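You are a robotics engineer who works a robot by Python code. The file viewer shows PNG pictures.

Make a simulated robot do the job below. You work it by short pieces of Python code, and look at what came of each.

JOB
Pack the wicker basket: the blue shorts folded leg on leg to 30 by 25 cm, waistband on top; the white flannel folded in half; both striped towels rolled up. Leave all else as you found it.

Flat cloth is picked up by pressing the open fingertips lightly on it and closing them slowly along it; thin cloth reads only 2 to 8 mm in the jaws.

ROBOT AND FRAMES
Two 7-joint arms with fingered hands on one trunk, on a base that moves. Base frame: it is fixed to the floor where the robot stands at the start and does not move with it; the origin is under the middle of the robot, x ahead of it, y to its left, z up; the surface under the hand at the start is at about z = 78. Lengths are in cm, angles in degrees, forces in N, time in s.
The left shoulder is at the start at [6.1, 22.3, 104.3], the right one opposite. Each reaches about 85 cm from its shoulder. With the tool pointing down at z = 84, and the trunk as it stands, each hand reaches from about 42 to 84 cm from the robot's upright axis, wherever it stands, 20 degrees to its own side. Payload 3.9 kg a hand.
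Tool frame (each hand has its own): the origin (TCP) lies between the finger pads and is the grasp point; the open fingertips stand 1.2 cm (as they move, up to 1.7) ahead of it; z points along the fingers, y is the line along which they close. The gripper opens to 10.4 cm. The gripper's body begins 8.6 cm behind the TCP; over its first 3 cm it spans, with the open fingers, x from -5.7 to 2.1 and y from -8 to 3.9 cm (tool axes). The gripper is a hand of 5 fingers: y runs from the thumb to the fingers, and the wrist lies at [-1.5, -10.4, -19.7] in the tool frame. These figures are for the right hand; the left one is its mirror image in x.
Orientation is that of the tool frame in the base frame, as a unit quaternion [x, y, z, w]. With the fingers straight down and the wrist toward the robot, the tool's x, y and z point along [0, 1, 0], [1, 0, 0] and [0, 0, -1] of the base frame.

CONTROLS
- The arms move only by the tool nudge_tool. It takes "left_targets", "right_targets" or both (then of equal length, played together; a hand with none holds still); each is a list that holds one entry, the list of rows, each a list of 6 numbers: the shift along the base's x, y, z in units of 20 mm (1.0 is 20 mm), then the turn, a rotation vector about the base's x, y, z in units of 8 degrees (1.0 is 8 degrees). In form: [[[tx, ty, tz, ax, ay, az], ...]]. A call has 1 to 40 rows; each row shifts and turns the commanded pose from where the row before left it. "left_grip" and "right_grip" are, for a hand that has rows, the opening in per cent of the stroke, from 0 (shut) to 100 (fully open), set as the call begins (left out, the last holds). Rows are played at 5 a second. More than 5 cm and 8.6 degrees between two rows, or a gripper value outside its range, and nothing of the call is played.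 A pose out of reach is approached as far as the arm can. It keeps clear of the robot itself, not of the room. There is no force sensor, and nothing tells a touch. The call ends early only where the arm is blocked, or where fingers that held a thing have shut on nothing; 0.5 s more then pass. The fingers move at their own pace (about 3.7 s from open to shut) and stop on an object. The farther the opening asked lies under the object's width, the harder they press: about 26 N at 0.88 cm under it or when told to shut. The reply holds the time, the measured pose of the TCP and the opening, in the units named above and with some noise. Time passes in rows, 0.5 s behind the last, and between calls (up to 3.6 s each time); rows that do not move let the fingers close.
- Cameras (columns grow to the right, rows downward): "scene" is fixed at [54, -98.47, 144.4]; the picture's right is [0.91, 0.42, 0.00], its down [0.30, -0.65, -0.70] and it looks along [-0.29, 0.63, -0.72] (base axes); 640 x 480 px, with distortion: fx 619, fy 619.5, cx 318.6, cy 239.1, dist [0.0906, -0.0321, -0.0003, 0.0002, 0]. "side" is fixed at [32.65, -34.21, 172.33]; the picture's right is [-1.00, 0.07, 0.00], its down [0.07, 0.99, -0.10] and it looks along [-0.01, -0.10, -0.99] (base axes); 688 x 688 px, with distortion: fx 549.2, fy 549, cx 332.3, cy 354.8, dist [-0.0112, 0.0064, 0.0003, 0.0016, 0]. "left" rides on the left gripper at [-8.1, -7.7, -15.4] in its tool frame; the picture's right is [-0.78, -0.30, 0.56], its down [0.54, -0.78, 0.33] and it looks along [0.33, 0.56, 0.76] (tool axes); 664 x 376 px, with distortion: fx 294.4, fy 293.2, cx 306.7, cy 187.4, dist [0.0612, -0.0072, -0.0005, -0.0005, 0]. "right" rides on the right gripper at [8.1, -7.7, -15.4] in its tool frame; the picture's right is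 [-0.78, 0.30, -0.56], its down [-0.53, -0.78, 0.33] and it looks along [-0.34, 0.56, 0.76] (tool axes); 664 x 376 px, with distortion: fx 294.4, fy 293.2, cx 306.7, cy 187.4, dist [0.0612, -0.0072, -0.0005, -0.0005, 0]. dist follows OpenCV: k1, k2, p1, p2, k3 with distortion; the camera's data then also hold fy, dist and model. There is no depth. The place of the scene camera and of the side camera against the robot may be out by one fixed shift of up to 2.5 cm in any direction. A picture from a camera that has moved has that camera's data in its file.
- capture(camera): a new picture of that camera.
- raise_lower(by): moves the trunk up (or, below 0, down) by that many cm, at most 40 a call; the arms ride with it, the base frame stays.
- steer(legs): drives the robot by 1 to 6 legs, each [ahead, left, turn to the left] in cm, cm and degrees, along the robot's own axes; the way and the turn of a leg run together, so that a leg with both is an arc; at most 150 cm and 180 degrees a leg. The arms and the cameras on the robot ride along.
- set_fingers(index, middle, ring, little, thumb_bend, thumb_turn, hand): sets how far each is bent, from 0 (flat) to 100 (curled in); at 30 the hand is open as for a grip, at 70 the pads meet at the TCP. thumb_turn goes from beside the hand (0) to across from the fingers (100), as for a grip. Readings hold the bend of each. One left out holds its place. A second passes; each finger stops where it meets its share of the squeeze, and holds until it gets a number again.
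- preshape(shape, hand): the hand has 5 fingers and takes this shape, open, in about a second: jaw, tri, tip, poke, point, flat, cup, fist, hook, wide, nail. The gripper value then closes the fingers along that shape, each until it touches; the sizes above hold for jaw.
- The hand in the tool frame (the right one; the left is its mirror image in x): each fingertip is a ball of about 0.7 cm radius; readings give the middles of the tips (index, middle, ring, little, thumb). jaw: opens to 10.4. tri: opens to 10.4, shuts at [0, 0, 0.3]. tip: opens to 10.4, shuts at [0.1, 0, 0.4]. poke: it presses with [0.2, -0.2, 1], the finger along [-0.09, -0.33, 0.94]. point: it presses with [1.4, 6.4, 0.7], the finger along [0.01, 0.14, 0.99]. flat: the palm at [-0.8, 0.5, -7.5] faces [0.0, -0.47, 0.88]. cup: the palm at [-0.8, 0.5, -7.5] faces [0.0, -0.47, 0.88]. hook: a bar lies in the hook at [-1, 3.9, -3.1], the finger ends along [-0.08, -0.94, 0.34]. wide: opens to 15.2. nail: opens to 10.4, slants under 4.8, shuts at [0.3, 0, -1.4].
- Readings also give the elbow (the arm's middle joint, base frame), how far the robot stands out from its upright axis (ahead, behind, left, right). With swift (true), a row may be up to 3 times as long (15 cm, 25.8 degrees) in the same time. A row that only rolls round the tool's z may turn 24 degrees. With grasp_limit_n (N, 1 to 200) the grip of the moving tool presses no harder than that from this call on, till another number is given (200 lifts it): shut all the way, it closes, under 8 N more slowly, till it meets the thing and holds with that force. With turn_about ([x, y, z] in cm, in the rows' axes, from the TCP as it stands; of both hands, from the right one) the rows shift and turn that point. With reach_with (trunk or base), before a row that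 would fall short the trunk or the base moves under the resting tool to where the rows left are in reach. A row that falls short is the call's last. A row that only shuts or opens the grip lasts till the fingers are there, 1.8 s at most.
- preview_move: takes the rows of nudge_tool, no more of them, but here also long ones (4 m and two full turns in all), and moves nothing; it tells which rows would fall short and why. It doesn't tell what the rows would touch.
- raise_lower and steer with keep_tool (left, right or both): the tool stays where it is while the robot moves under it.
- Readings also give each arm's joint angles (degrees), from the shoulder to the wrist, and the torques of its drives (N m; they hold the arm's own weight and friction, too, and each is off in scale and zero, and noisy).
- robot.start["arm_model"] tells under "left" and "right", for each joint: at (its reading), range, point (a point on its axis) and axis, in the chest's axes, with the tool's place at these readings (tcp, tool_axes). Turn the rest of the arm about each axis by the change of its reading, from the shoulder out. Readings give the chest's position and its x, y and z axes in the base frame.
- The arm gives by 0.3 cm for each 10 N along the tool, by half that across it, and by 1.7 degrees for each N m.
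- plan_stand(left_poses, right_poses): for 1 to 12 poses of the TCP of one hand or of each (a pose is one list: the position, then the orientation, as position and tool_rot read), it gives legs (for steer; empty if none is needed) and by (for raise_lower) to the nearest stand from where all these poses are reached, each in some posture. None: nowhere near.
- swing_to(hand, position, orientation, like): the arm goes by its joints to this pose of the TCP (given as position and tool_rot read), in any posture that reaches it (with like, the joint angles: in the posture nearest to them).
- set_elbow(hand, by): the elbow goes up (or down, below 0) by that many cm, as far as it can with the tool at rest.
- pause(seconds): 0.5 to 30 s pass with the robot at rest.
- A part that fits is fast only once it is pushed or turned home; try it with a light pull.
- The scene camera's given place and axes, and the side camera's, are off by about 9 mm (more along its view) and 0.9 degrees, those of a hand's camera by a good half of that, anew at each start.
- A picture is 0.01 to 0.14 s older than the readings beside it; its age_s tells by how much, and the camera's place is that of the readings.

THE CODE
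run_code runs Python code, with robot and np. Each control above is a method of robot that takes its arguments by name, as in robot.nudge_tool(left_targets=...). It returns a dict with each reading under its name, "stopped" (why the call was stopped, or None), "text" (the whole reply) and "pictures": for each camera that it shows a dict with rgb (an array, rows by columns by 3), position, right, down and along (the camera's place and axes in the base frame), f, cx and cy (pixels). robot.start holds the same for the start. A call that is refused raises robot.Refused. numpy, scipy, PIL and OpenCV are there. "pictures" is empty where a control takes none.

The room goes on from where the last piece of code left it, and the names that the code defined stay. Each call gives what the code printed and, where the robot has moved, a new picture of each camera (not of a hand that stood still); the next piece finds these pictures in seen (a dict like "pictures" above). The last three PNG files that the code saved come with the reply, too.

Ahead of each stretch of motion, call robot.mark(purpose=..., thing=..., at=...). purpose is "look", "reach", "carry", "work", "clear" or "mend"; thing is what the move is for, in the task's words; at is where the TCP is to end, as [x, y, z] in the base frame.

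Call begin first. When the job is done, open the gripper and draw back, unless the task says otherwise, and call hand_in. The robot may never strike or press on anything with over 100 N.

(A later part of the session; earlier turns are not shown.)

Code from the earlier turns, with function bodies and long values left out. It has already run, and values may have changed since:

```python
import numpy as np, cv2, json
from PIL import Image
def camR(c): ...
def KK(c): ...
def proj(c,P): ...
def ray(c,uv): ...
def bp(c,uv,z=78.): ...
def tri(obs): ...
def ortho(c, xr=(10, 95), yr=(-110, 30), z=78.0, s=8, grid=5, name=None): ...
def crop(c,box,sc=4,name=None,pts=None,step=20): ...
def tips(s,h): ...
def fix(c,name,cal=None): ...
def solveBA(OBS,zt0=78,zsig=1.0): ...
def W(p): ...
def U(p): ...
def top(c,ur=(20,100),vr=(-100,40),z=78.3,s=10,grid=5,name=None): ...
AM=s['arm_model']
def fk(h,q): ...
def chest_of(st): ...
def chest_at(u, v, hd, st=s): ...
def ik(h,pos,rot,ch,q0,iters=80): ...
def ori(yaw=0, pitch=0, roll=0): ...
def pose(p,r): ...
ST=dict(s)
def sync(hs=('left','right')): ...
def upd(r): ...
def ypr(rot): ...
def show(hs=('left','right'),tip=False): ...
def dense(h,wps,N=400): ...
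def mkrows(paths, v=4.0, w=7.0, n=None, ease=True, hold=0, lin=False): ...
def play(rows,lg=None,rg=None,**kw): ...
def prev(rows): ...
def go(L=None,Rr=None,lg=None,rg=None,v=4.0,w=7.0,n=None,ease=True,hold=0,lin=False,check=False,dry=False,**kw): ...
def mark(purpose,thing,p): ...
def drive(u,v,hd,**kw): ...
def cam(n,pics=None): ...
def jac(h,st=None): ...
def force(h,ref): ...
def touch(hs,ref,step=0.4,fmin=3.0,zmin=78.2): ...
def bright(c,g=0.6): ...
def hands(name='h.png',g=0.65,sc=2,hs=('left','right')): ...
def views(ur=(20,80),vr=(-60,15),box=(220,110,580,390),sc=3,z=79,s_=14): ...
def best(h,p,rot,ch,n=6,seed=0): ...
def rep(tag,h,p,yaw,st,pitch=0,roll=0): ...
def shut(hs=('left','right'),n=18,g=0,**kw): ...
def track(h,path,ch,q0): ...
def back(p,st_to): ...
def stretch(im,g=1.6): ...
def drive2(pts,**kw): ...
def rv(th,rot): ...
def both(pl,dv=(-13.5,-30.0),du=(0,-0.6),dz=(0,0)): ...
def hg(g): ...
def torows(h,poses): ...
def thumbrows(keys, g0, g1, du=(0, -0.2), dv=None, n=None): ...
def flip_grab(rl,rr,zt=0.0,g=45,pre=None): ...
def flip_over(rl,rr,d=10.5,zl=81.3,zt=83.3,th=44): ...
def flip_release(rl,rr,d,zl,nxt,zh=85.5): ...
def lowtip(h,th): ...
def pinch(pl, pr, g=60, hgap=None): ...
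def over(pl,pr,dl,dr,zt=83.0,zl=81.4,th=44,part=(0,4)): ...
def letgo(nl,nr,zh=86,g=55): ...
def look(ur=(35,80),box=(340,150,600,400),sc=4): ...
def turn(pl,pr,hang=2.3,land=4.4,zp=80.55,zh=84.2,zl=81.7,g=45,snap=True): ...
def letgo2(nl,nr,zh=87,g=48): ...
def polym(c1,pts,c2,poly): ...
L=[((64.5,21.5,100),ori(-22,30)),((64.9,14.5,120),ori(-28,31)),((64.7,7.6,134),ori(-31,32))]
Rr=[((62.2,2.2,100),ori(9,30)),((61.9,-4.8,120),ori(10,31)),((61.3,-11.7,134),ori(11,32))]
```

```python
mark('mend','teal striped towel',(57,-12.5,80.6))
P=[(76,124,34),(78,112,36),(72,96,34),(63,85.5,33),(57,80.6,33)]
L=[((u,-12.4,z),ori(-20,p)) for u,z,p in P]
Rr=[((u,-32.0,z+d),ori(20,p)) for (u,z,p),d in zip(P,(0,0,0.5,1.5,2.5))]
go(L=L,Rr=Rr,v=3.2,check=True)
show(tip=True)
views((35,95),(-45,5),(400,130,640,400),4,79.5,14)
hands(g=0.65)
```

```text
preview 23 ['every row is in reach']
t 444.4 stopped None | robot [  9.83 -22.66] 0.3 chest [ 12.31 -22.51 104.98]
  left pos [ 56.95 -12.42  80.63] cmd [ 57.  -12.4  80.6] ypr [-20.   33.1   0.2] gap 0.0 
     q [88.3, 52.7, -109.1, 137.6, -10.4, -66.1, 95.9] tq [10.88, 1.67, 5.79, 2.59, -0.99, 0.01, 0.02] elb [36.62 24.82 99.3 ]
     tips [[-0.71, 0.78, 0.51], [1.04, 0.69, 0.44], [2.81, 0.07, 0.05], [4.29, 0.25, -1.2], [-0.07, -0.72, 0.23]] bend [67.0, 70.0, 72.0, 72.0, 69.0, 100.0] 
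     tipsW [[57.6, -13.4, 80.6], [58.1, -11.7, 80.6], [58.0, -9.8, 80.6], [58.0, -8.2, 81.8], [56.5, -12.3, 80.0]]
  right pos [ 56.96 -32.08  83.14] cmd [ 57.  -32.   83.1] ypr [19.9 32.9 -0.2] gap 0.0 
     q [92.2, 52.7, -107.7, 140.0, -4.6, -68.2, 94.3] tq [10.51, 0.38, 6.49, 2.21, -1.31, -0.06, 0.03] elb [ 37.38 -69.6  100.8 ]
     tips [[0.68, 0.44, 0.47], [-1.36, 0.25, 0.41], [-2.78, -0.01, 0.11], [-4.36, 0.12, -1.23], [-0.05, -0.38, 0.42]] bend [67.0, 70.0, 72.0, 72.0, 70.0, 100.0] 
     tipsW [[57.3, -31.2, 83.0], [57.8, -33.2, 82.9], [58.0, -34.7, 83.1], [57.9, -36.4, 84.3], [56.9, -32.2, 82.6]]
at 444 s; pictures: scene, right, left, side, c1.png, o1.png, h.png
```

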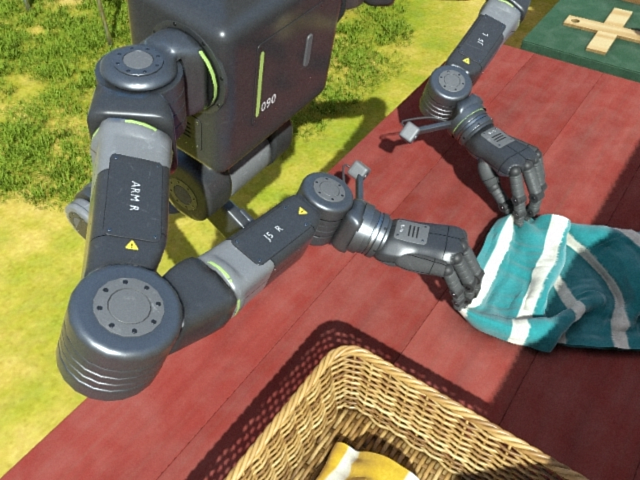

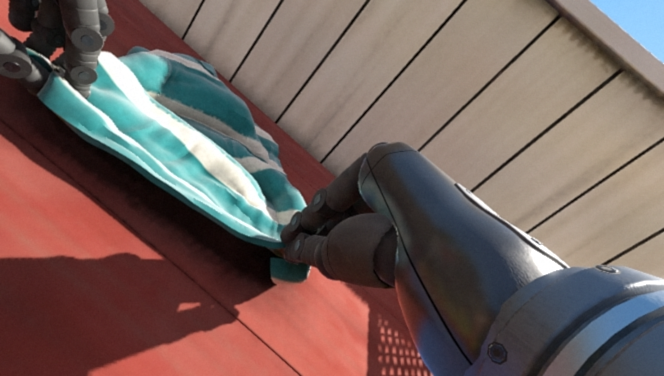

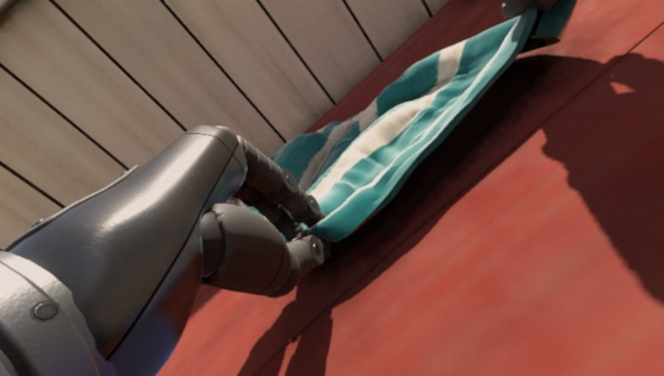

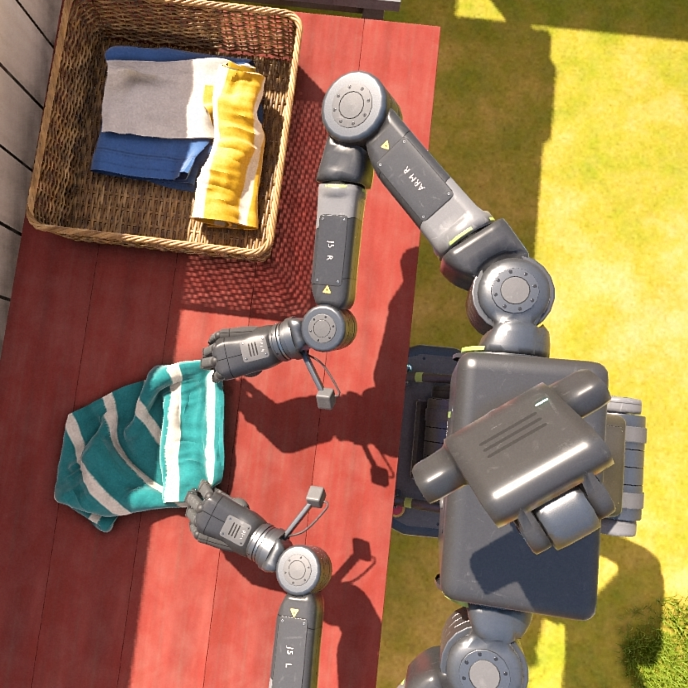

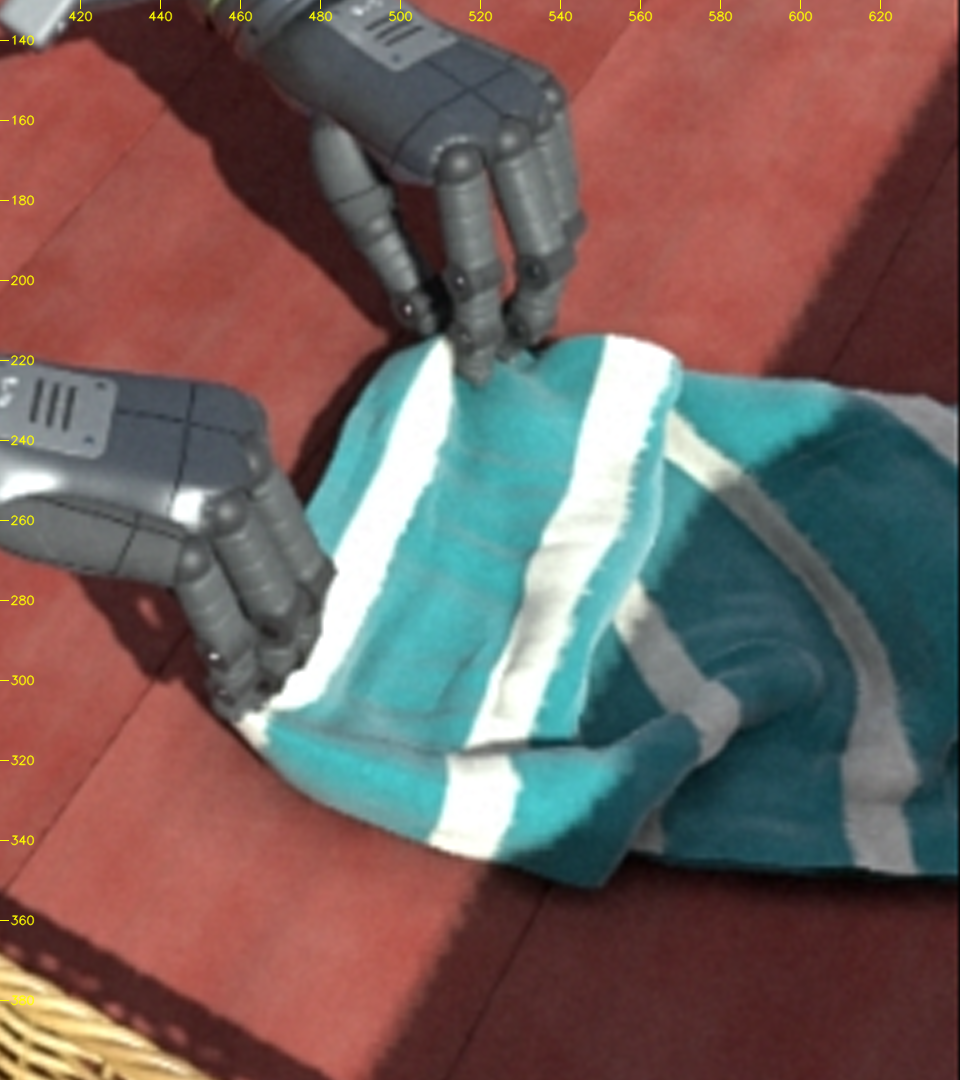

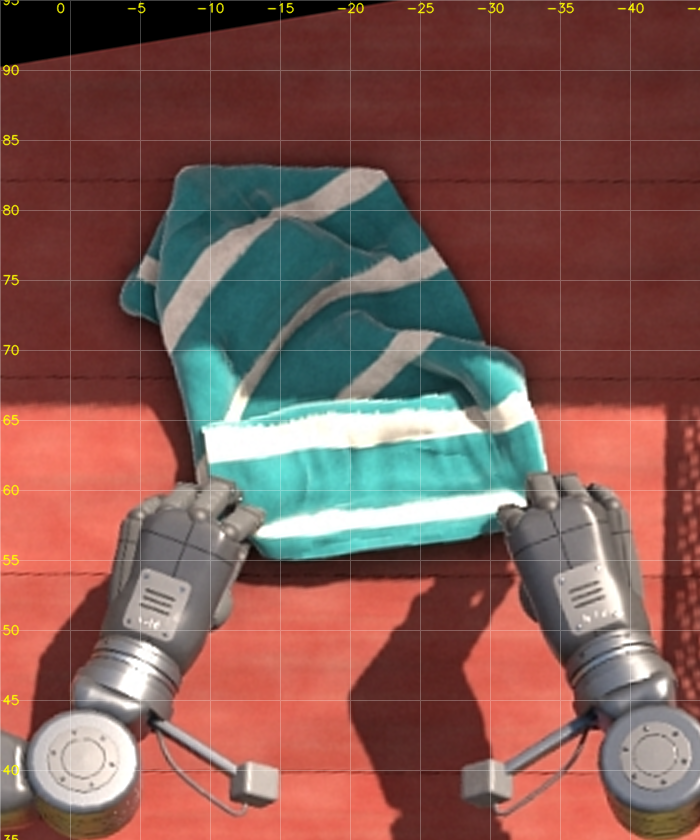

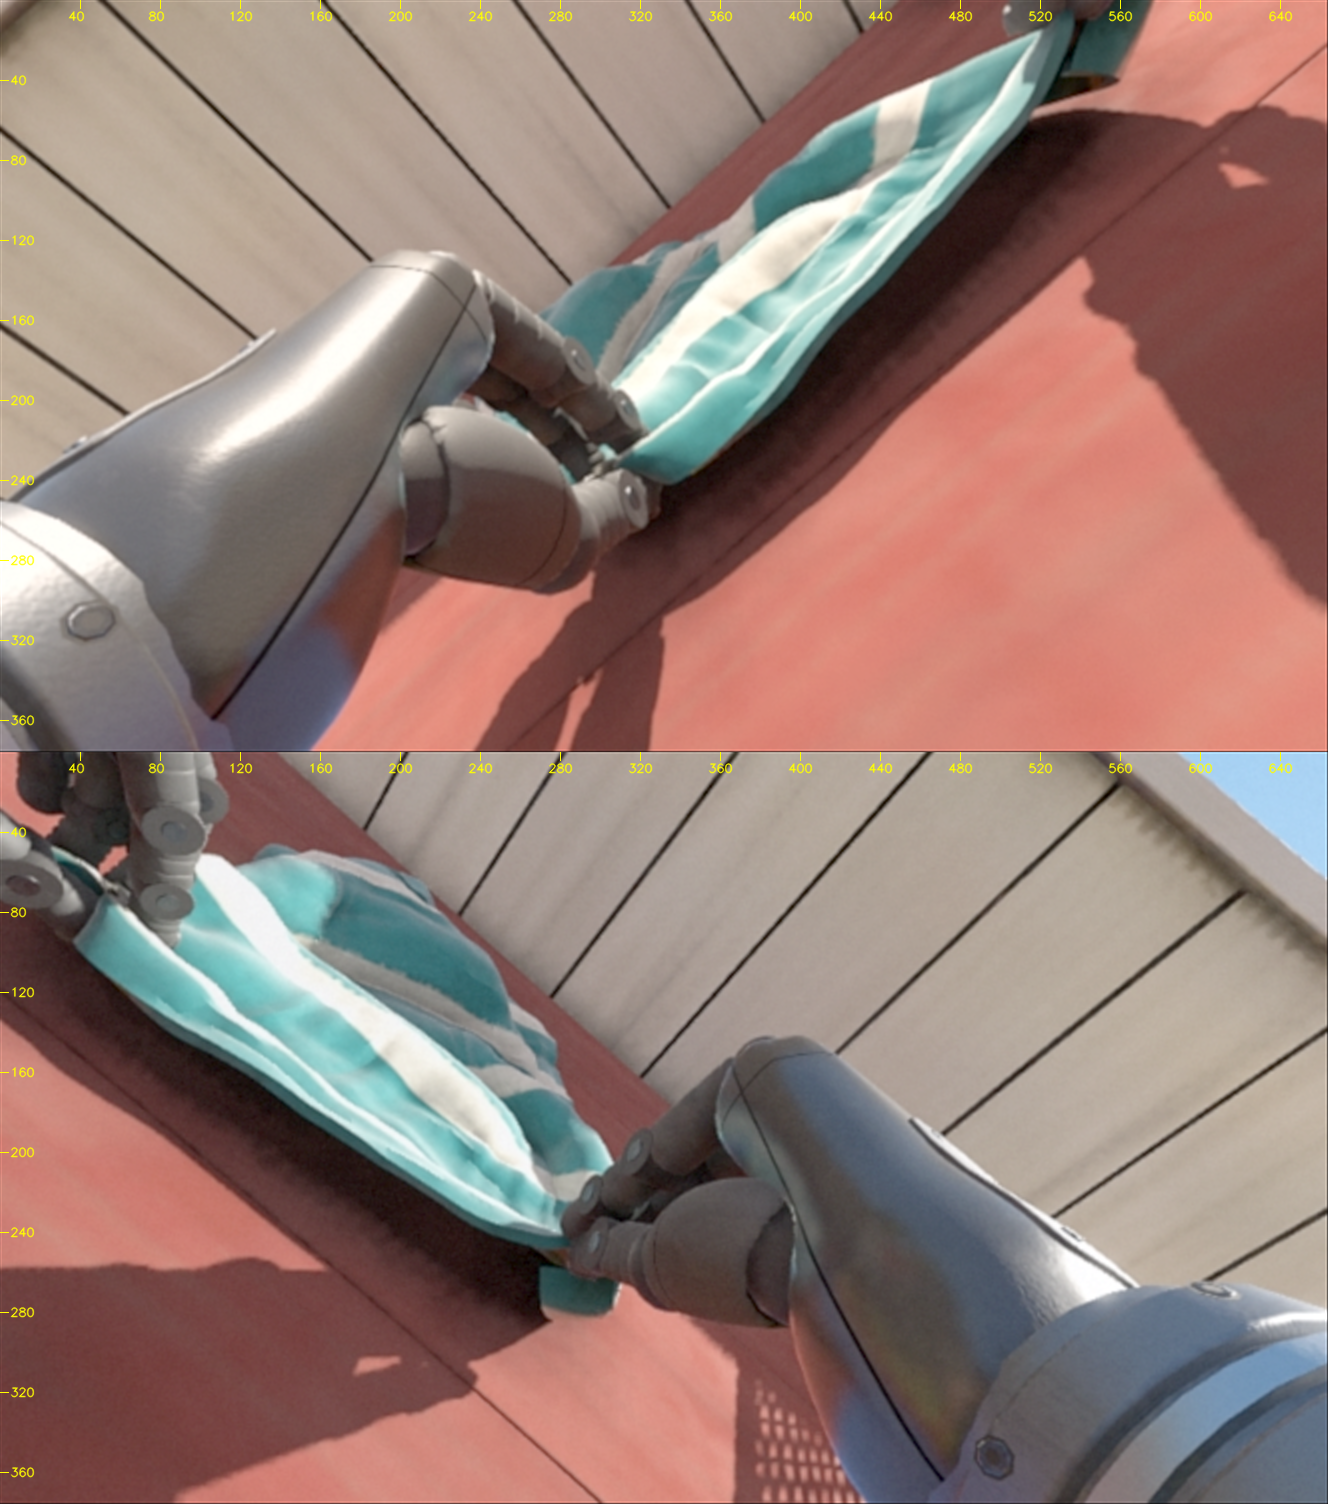

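```python
go(L=[((56.8,-12.4,80.7),ori(-20,36))],lg=28,n=6)
show(['left'],tip=True)
def zz(n,box,sc,g): return crop(bright(cam(n),g),box,sc,step=20)
a=zz('left',(240,150,440,320),6,0.45);b=zz('right',(0,20,200,190),6,0.45)
Image.fromarray(np.vstack([a,b])).save('h.png')
views((45,75),(-30,0),(460,180,600,300),7,80,28)
```

```text
t 445.8 stopped None | robot [  9.83 -22.66] 0.3 chest [ 12.3  -22.5  104.97]
  left pos [ 56.77 -12.32  80.66] cmd [ 56.8 -12.4  80.7] ypr [-20.   35.8   0. ] gap 3.04 
     q [86.1, 53.4, -109.2, 137.8, -15.9, -66.4, 97.4] tq [9.88, 1.79, 5.86, 3.28, -1.16, -0.21, 0.07] elb [36.16 25.14 98.6 ]
     tips [[-0.58, 2.2, 0.36], [1.08, 2.2, 0.2], [2.68, 2.23, 0.0], [4.24, 2.45, -1.16], [0.02, -2.31, 0.31]] bend [59.0, 59.0, 59.0, 59.0, 59.0, 100.0] 
     tipsW [[58.4, -13.6, 81.7], [58.9, -12.0, 81.8], [59.4, -10.4, 82.0], [59.4, -8.8, 83.0], [55.2, -11.7, 79.1]]
at 446 s; pictures: scene, left, side, c1.png, o1.png
```

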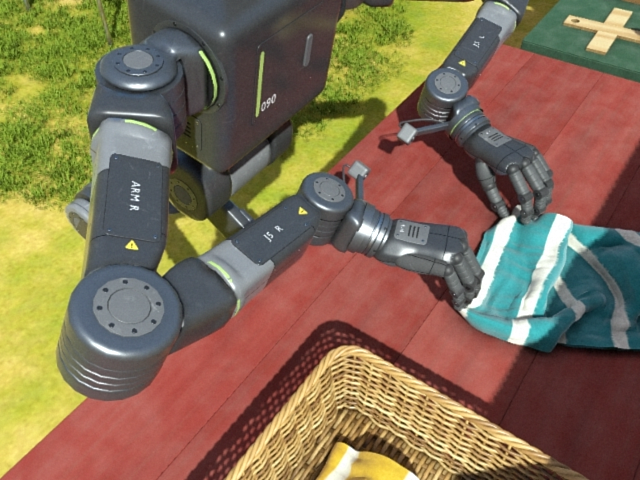

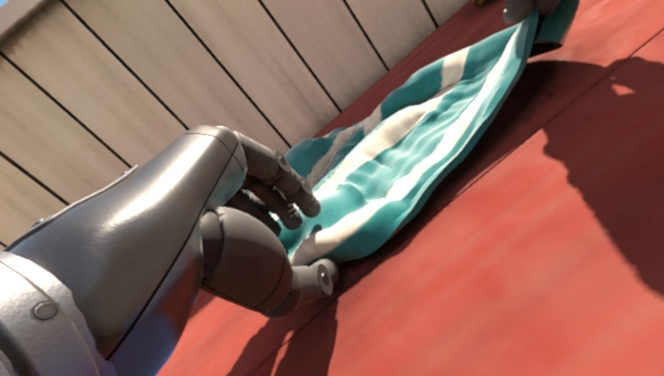

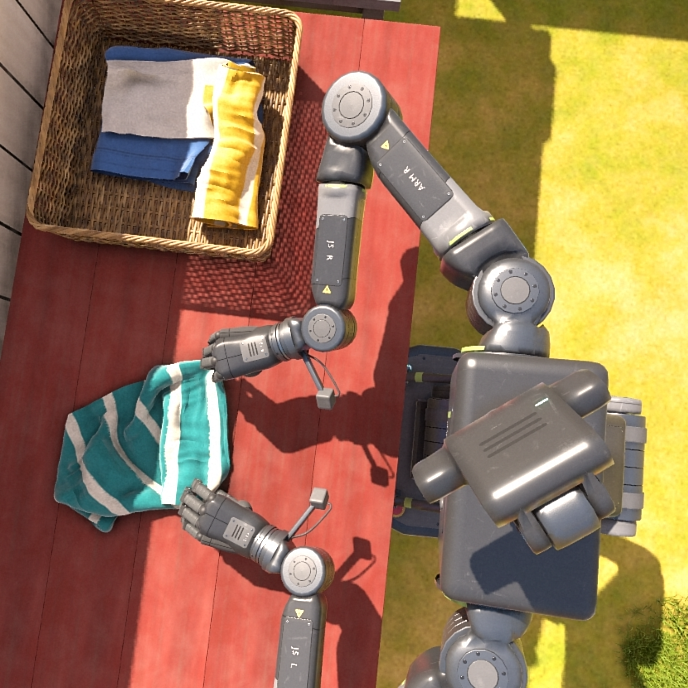

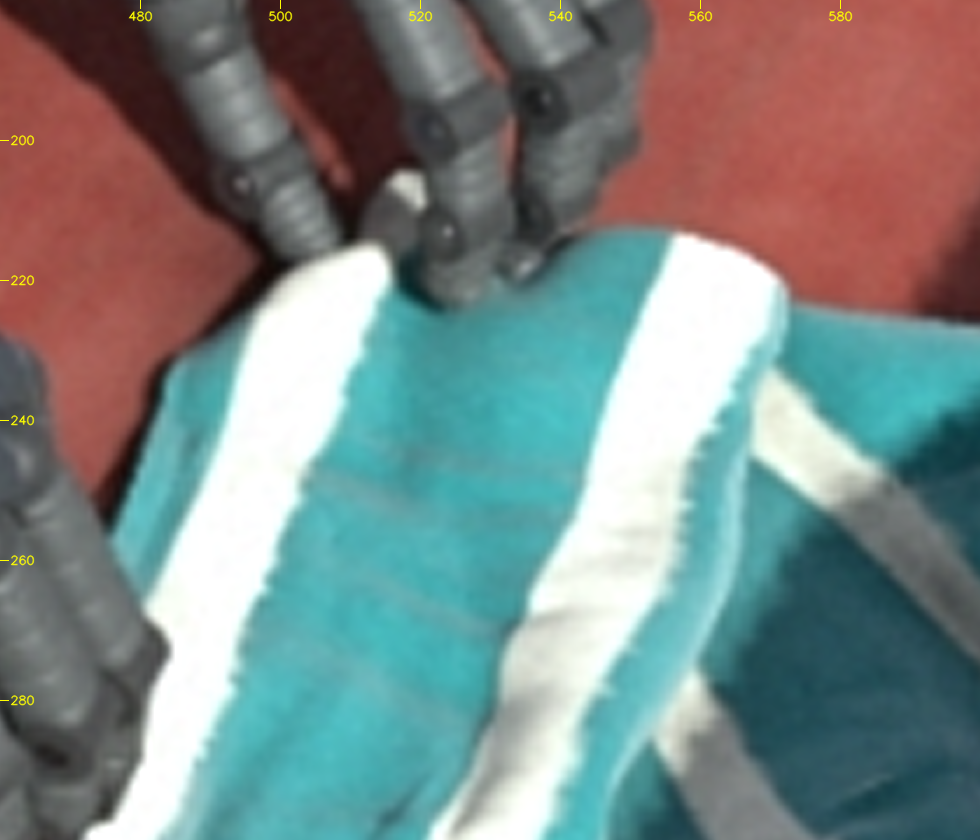

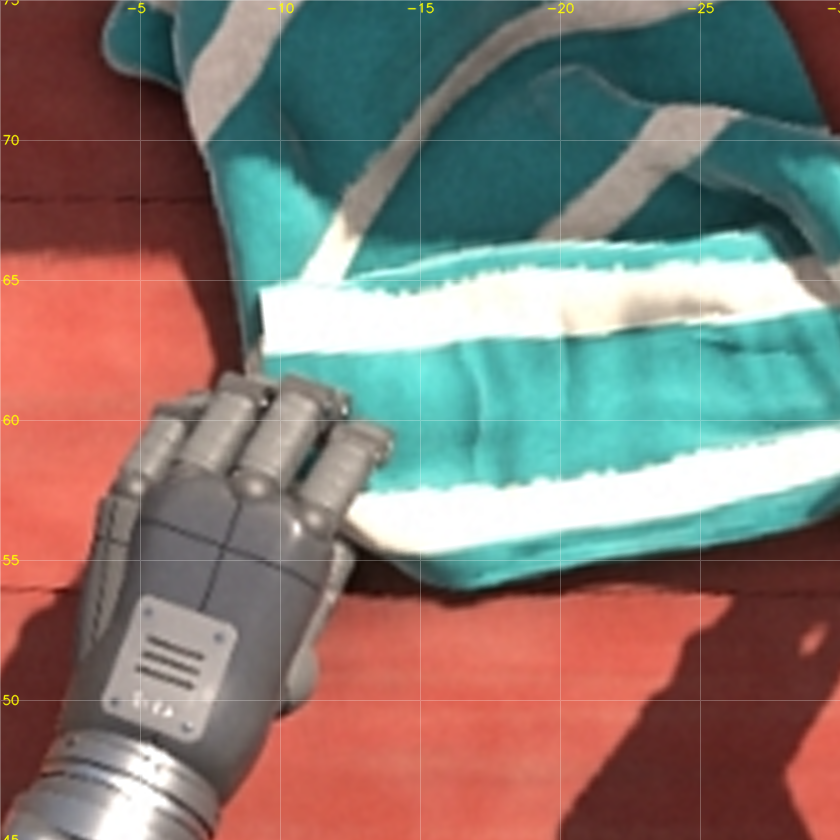

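View /tmp/h.png

```text
The path /tmp/h.png does not exist. Please provide a valid path.
```

```python
a=zz('left',(240,170,440,320),6,0.45);b=zz('right',(0,20,200,190),6,0.45)
Image.fromarray(np.vstack([a,b])).save('h2.png')
```

```text
at 446 s; pictures: h2.png
```

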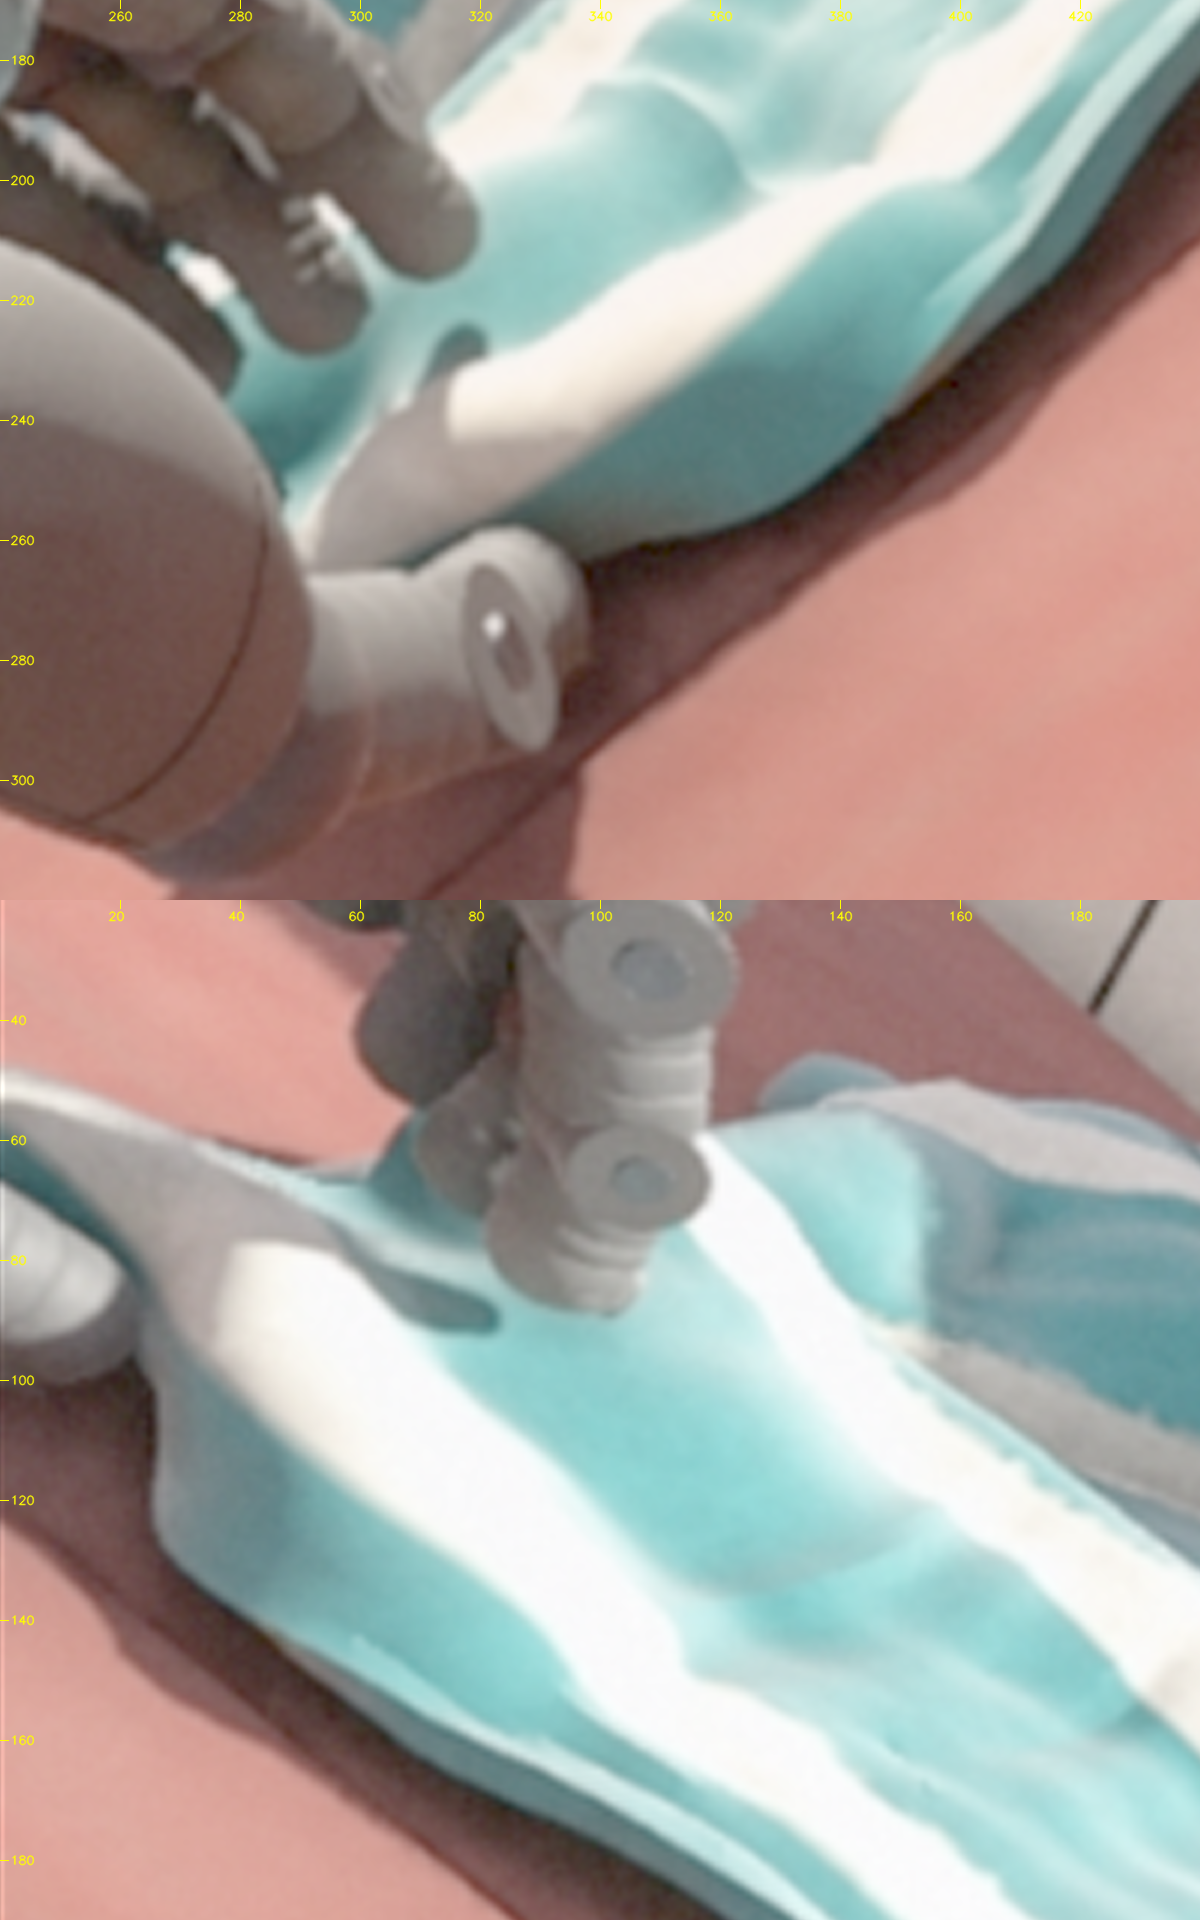

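```python
print(U(tri([(cam('scene'),(518,206)),(cam('right'),(0,52))])[0]) if False else '')
L=[((55.4,-13.2,81.9),ori(-17,20)),((54.3,-14.0,81.3),ori(-13,5)),((53.9,-14.25,79.35),ori(-12,0)),((51,-14.2,79.35),ori(-12,0)),((47,-14.2,79.35),ori(-12,0))]
print(go(L=L,dry=True))
print(track('left',L,chest_at(9.83,-22.66,0.3) if False else chest_at(*(9.83,-22.66,0.3)),ST['left_joint angles']))
print(AM['left']['range'])
```

```text
preview 9 ['every row is in reach']
True
[(np.float64(0.0), 5, 4, 102), (np.float64(0.0), 11, 4, 104), (np.float64(0.0), 14, 4, 104), (np.float64(0.0), 9, 4, 104), (np.float64(0.0), 2, 4, 103)]
[[-66.0, 170.0], [-23.0, 147.0], [-147.0, 147.0], [2.0, 144.0], [-164.0, 164.0], [-115.0, 115.0], [-172.0, 172.0]]
at 446 s; pictures: scene, side
```

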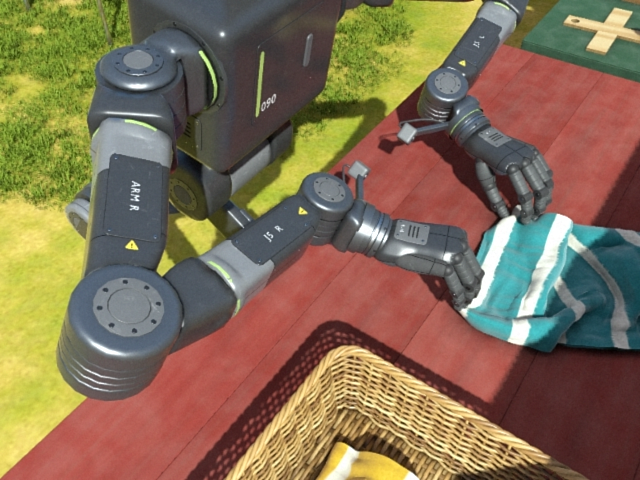

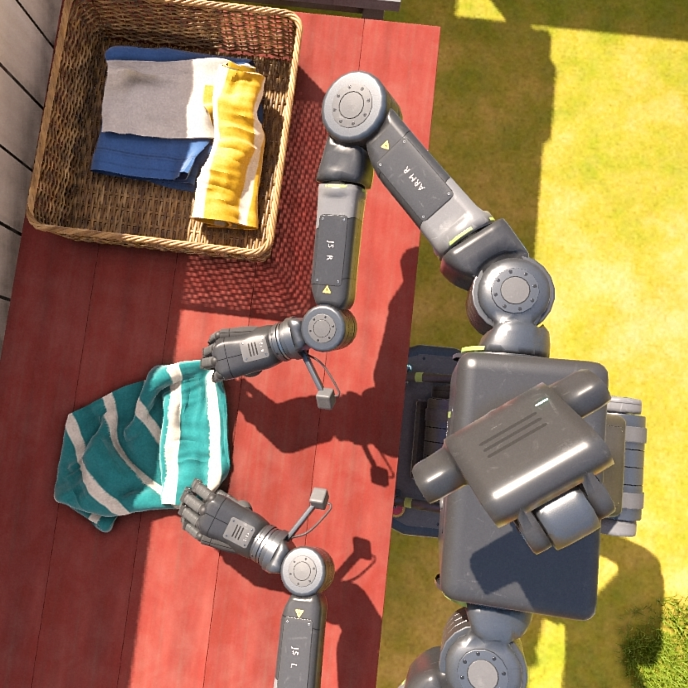

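```python
mark('mend','teal striped towel',(48.2,-14.2,79.4))
go(L=[((55.4,-13.2,81.9),ori(-17,20)),((54.3,-14.0,81.2),ori(-13,5)),((53.9,-14.25,79.35),ori(-12,0))],v=1.5,w=7,check=True)
show(['left'],tip=True)
go(L=[((48.2,-14.2,79.35),ori(-12,0))],Rr=[((54.6,-31.8,82.8),ori(20,21))],v=1.1,check=True)
show(['left'],tip=True)
views((40,85),(-40,0),(420,160,600,340),5,79,20)
hands(g=0.6)
```

```text
preview 7 ['every row is in reach']
t 447.7 stopped None | robot [  9.83 -22.66] 0.3 chest [ 12.31 -22.54 104.96]
  left pos [ 53.89 -14.25  79.52] cmd [ 53.9  -14.25  79.35] ypr [-11.9   0.1  -0.1] gap 2.98 
     q [101.4, 39.5, -102.2, 130.5, 45.5, -76.1, 87.1] tq [10.61, 0.09, 5.37, 1.35, -0.39, 0.27, 0.0] elb [ 42.42  19.27 104.5 ]
     tips [[-0.58, 2.11, 0.42], [1.07, 2.07, 0.27], [2.68, 2.23, 0.0], [4.24, 2.45, -1.16], [0.02, -2.31, 0.31]] bend [59.0, 59.0, 59.0, 59.0, 59.0, 100.0] 
     tipsW [[55.8, -15.2, 79.1], [56.1, -13.6, 79.3], [56.6, -12.1, 79.5], [57.2, -10.6, 80.7], [51.6, -13.8, 79.2]]
preview 6 ['every row is in reach']
t 449.3 stopped None | robot [  9.83 -22.66] 0.3 chest [ 12.29 -22.54 104.99]
  left pos [ 48.29 -14.23  79.5 ] cmd [ 48.2  -14.2   79.35] ypr [-12.    0.3  -0. ] gap 2.98 
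     q [100.3, 39.0, -103.1, 140.8, 42.3, -83.6, 95.2] tq [9.37, -0.67, 4.57, 1.88, 0.16, 0.08, 0.01] elb [ 42.55  19.1  104.  ]
     tips [[-0.5, 2.22, 0.41], [1.15, 2.27, 0.37], [2.68, 2.23, 0.0], [4.24, 2.45, -1.16], [0.02, -2.31, 0.31]] bend [59.0, 59.0, 59.0, 59.0, 59.0, 100.0] 
     tipsW [[50.4, -15.2, 79.1], [50.8, -13.6, 79.1], [51.0, -12.1, 79.5], [51.6, -10.6, 80.7], [46.0, -13.7, 79.2]]
at 451 s; pictures: scene, right, left, side, c1.png, o1.png, h.png
```

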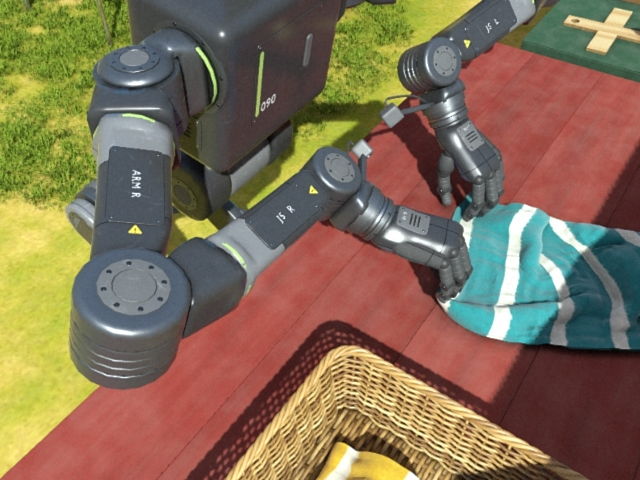

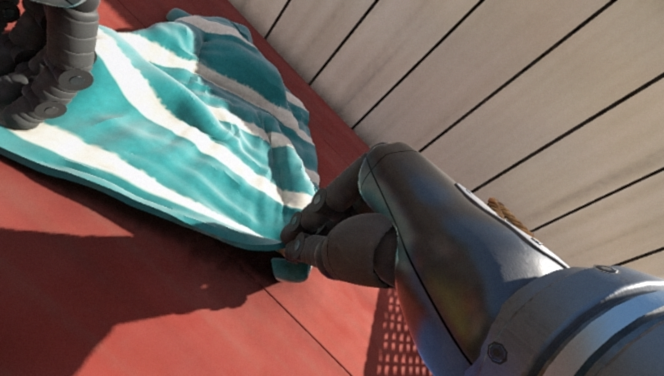

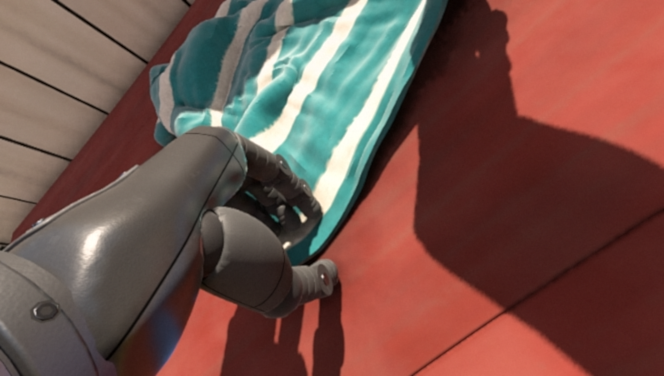

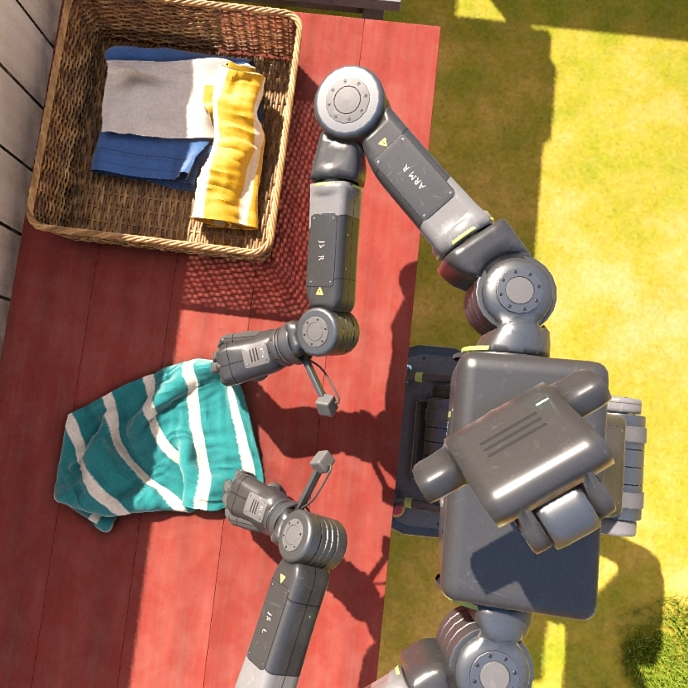

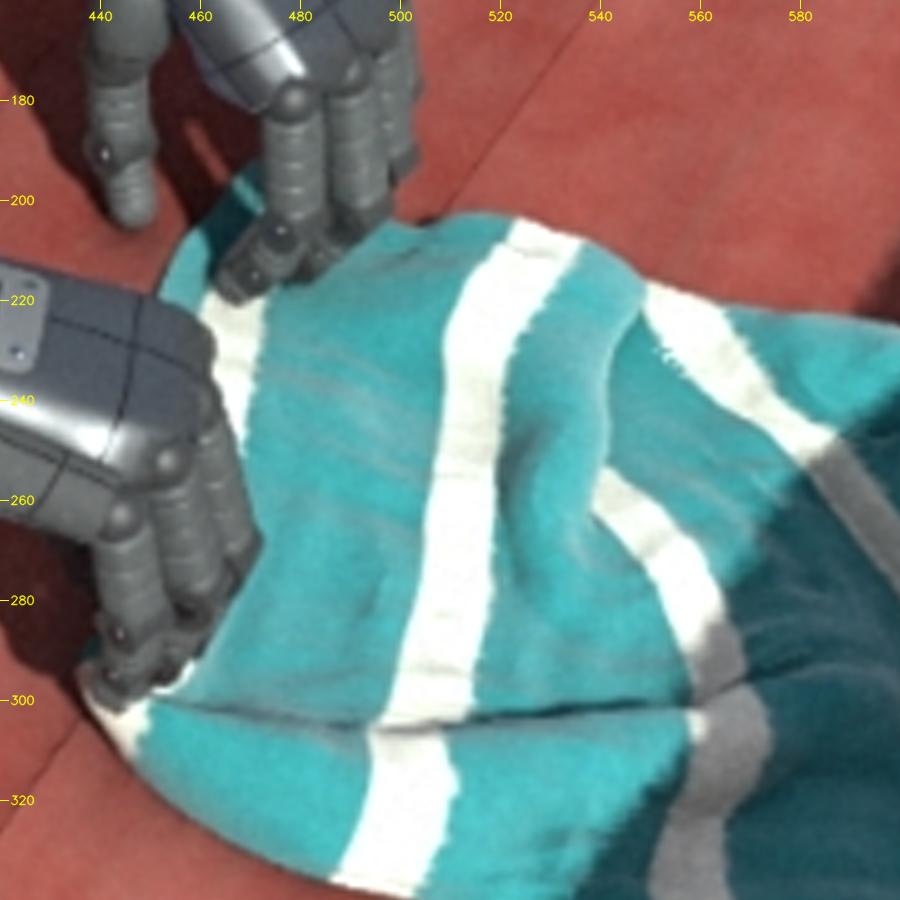

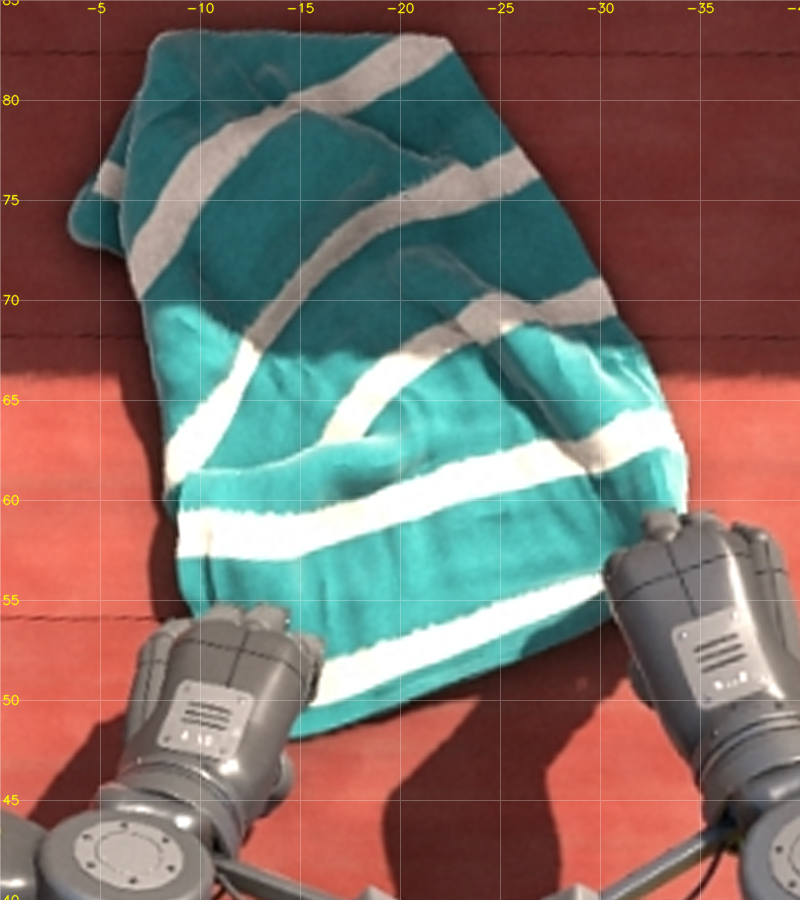

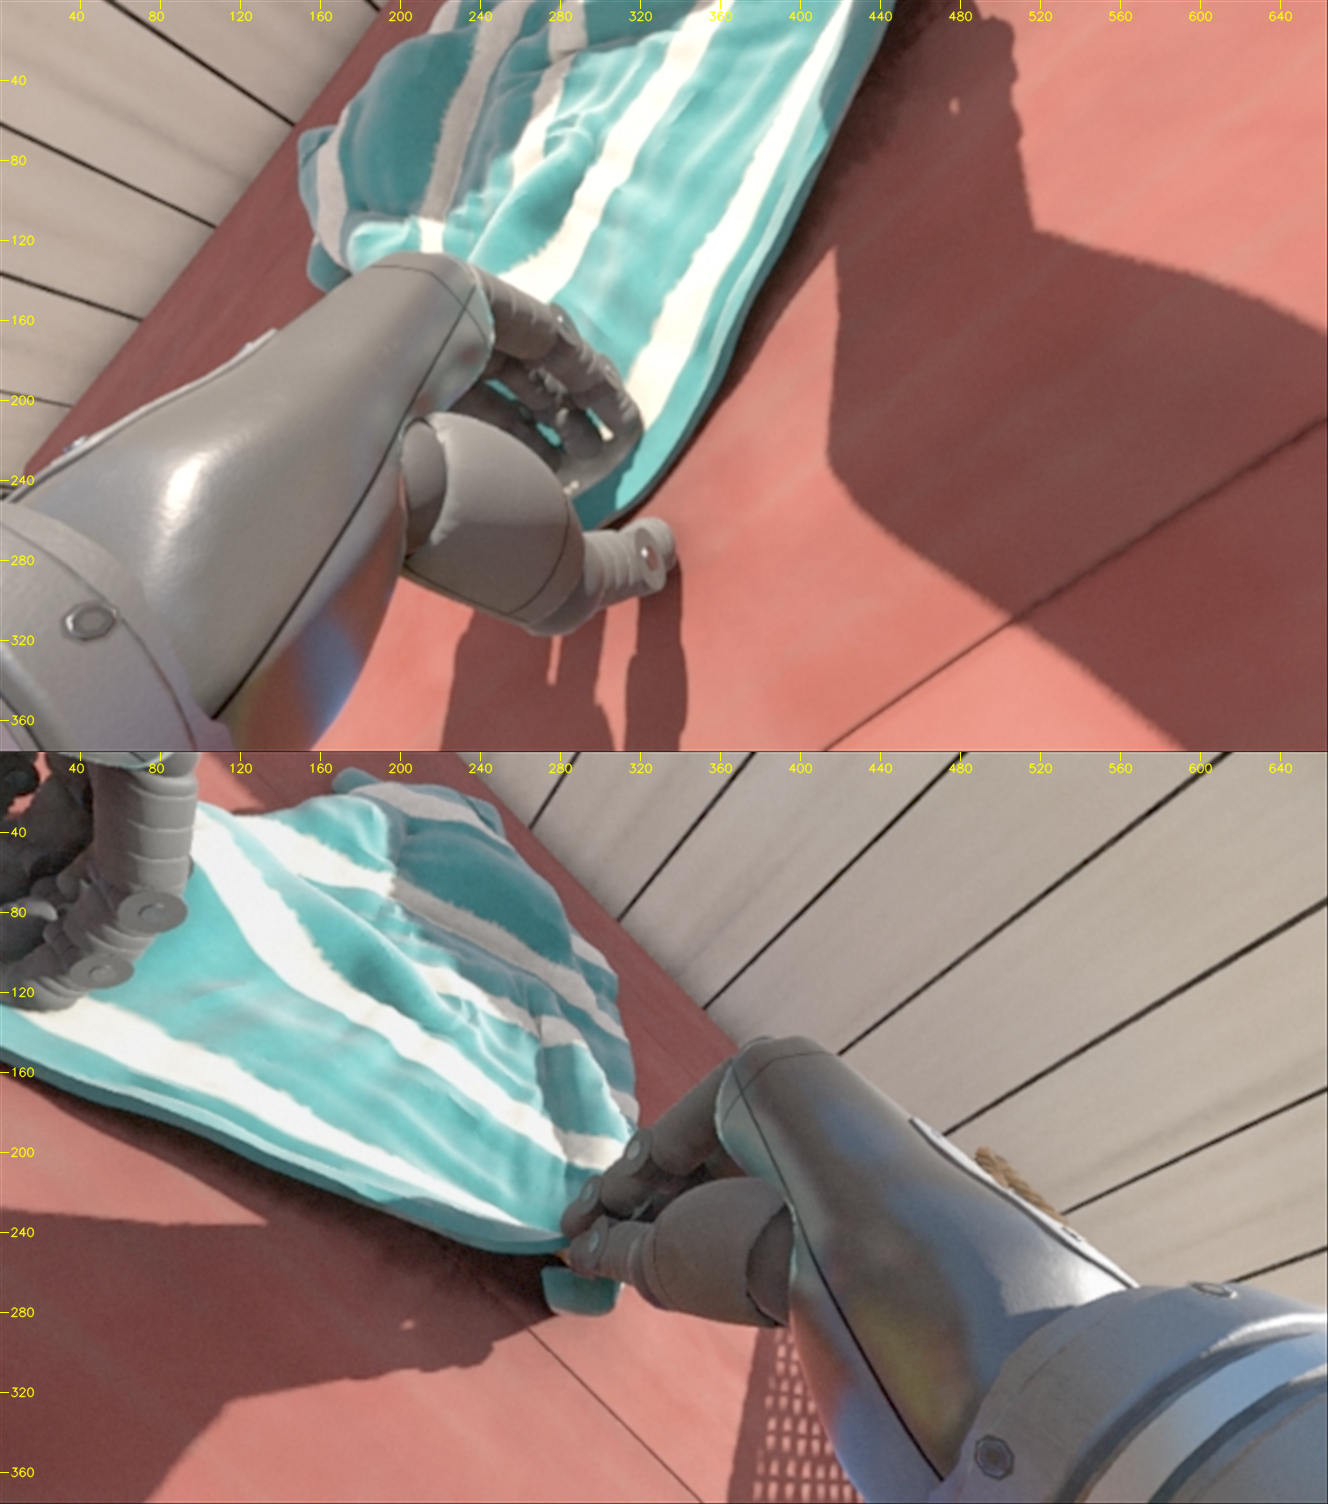

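```python
cs=cam('scene');cl=cam('left')
for p in [(472,192),(462,201),(455,210),(452,219),(498,204),(505,205),(524,203)]: print('scene',p,U(bp(cs,p,78.55)).round(1))
for p in [(294,264),(310,255),(325,242),(345,215),(360,188),(322,215),(300,242)]: print('left',p,U(bp(cl,p,78.55)).round(1))
```

```text
scene (472, 192) [[48.5 -8.9 78.6]]
scene (462, 201) [[ 48.1 -11.9  78.6]]
scene (455, 210) [[ 48.1 -14.4  78.6]]
scene (452, 219) [[ 48.7 -16.6  78.6]]
scene (498, 204) [[53.2 -9.3 78.6]]
scene (505, 205) [[54.2 -8.9 78.6]]
scene (524, 203) [[56.5 -6.7 78.6]]
left (294, 264) [[ 48.2 -12.   78.6]]
left (310, 255) [[ 47.9 -13.3  78.6]]
left (325, 242) [[ 47.9 -14.7  78.6]]
left (345, 215) [[ 48.3 -16.8  78.6]]
left (360, 188) [[ 49.  -18.7  78.6]]
left (322, 215) [[ 49.5 -15.5  78.6]]
left (300, 242) [[ 49.2 -13.1  78.6]]
at 452 s; pictures: none, as the robot has not moved
```

```python
mark('reach','teal striped towel',(50.2,-11.7,79.3))
go(L=[((48.5,-13.9,80.8),ori(-11,1)),((49.6,-12.0,80.9),ori(-7,4)),((49.9,-11.7,79.25),ori(-6,5))],lg=42,v=1.0,w=4,check=True)
go(L=[((50.3,-11.7,79.25),ori(-6,7))],lg=0,n=9,ease=False,hold=2,check=True)
show(['left'],tip=True)
mark('carry','teal striped towel',(55.5,-11.5,86))
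go(L=[((51.5,-11.7,82),ori(-10,10)),((55.5,-11.6,86),ori(-17,22))],Rr=[((55,-31.8,84),ori(20,21)),((55.8,-31.8,86),ori(20,22))],v=2,check=True)
show(tip=True)
hands(g=0.6)
```

```text
preview 7 ['every row is in reach']
preview 11 ['every row is in reach']
t 456.0 stopped None | robot [  9.83 -22.66] 0.3 chest [ 12.27 -22.58 104.98]
  left pos [ 50.26 -11.83  79.56] cmd [ 50.3  -11.7   79.25] ypr [-6.1  6.9  0.1] gap 0.0 
     q [97.8, 42.7, -104.4, 142.4, 32.3, -87.3, 99.0] tq [8.95, 0.64, 3.46, 1.33, -0.16, -0.26, 0.02] elb [ 41.24  20.69 102.8 ]
     tips [[-0.6, 0.15, 0.4], [1.24, -0.04, 0.34], [2.81, -0.07, 0.13], [4.17, 0.17, -1.23], [0.03, -1.28, 0.37]] bend [70.0, 71.0, 72.0, 72.0, 69.0, 100.0] 
     tipsW [[50.4, -12.4, 79.2], [50.4, -10.6, 79.2], [50.5, -9.0, 79.4], [50.7, -7.7, 80.8], [49.0, -11.7, 79.0]]
preview 5 ['every row is in reach']
t 457.4 stopped None | robot [  9.83 -22.65] 0.3 chest [ 12.31 -22.49 104.98]
  left pos [ 55.42 -11.57  86.04] cmd [ 55.5 -11.6  86. ] ypr [-17.   21.8   0.1] gap 0.0 
     q [102.9, 52.5, -102.8, 142.3, 22.9, -71.4, 87.8] tq [10.25, 0.16, 6.36, 0.83, -1.06, 0.13, 0.06] elb [ 37.35  24.75 104.9 ]
     tips [[-0.63, 0.27, 0.43], [1.23, -0.15, 0.24], [2.81, -0.07, 0.13], [4.17, 0.17, -1.23], [-0.11, -1.25, 0.4]] bend [70.0, 72.0, 72.0, 72.0, 69.0, 100.0] 
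     tipsW [[55.6, -12.3, 85.7], [55.7, -10.4, 85.8], [56.2, -8.9, 85.9], [56.4, -7.5, 87.3], [54.4, -11.4, 85.2]]
  right pos [ 55.76 -31.87  85.98] cmd [ 55.8 -31.8  86. ] ypr [20.  21.7  0.2] gap 0.0 
     q [103.5, 51.3, -103.3, 141.0, 23.3, -68.8, 87.1] tq [10.48, -0.24, 6.58, 1.27, -1.27, -0.01, 0.04] elb [ 38.29 -69.02 105.2 ]
     tips [[0.68, 0.44, 0.47], [-1.36, 0.25, 0.41], [-2.78, -0.01, 0.11], [-4.36, 0.12, -1.23], [-0.05, -0.38, 0.42]] bend [67.0, 70.0, 72.0, 72.0, 70.0, 100.0] 
     tipsW [[56.1, -31.0, 85.7], [56.6, -33.0, 85.7], [56.7, -34.5, 85.9], [56.9, -36.1, 87.2], [55.6, -32.0, 85.4]]
at 457 s; pictures: scene, right, left, side, h.png
```

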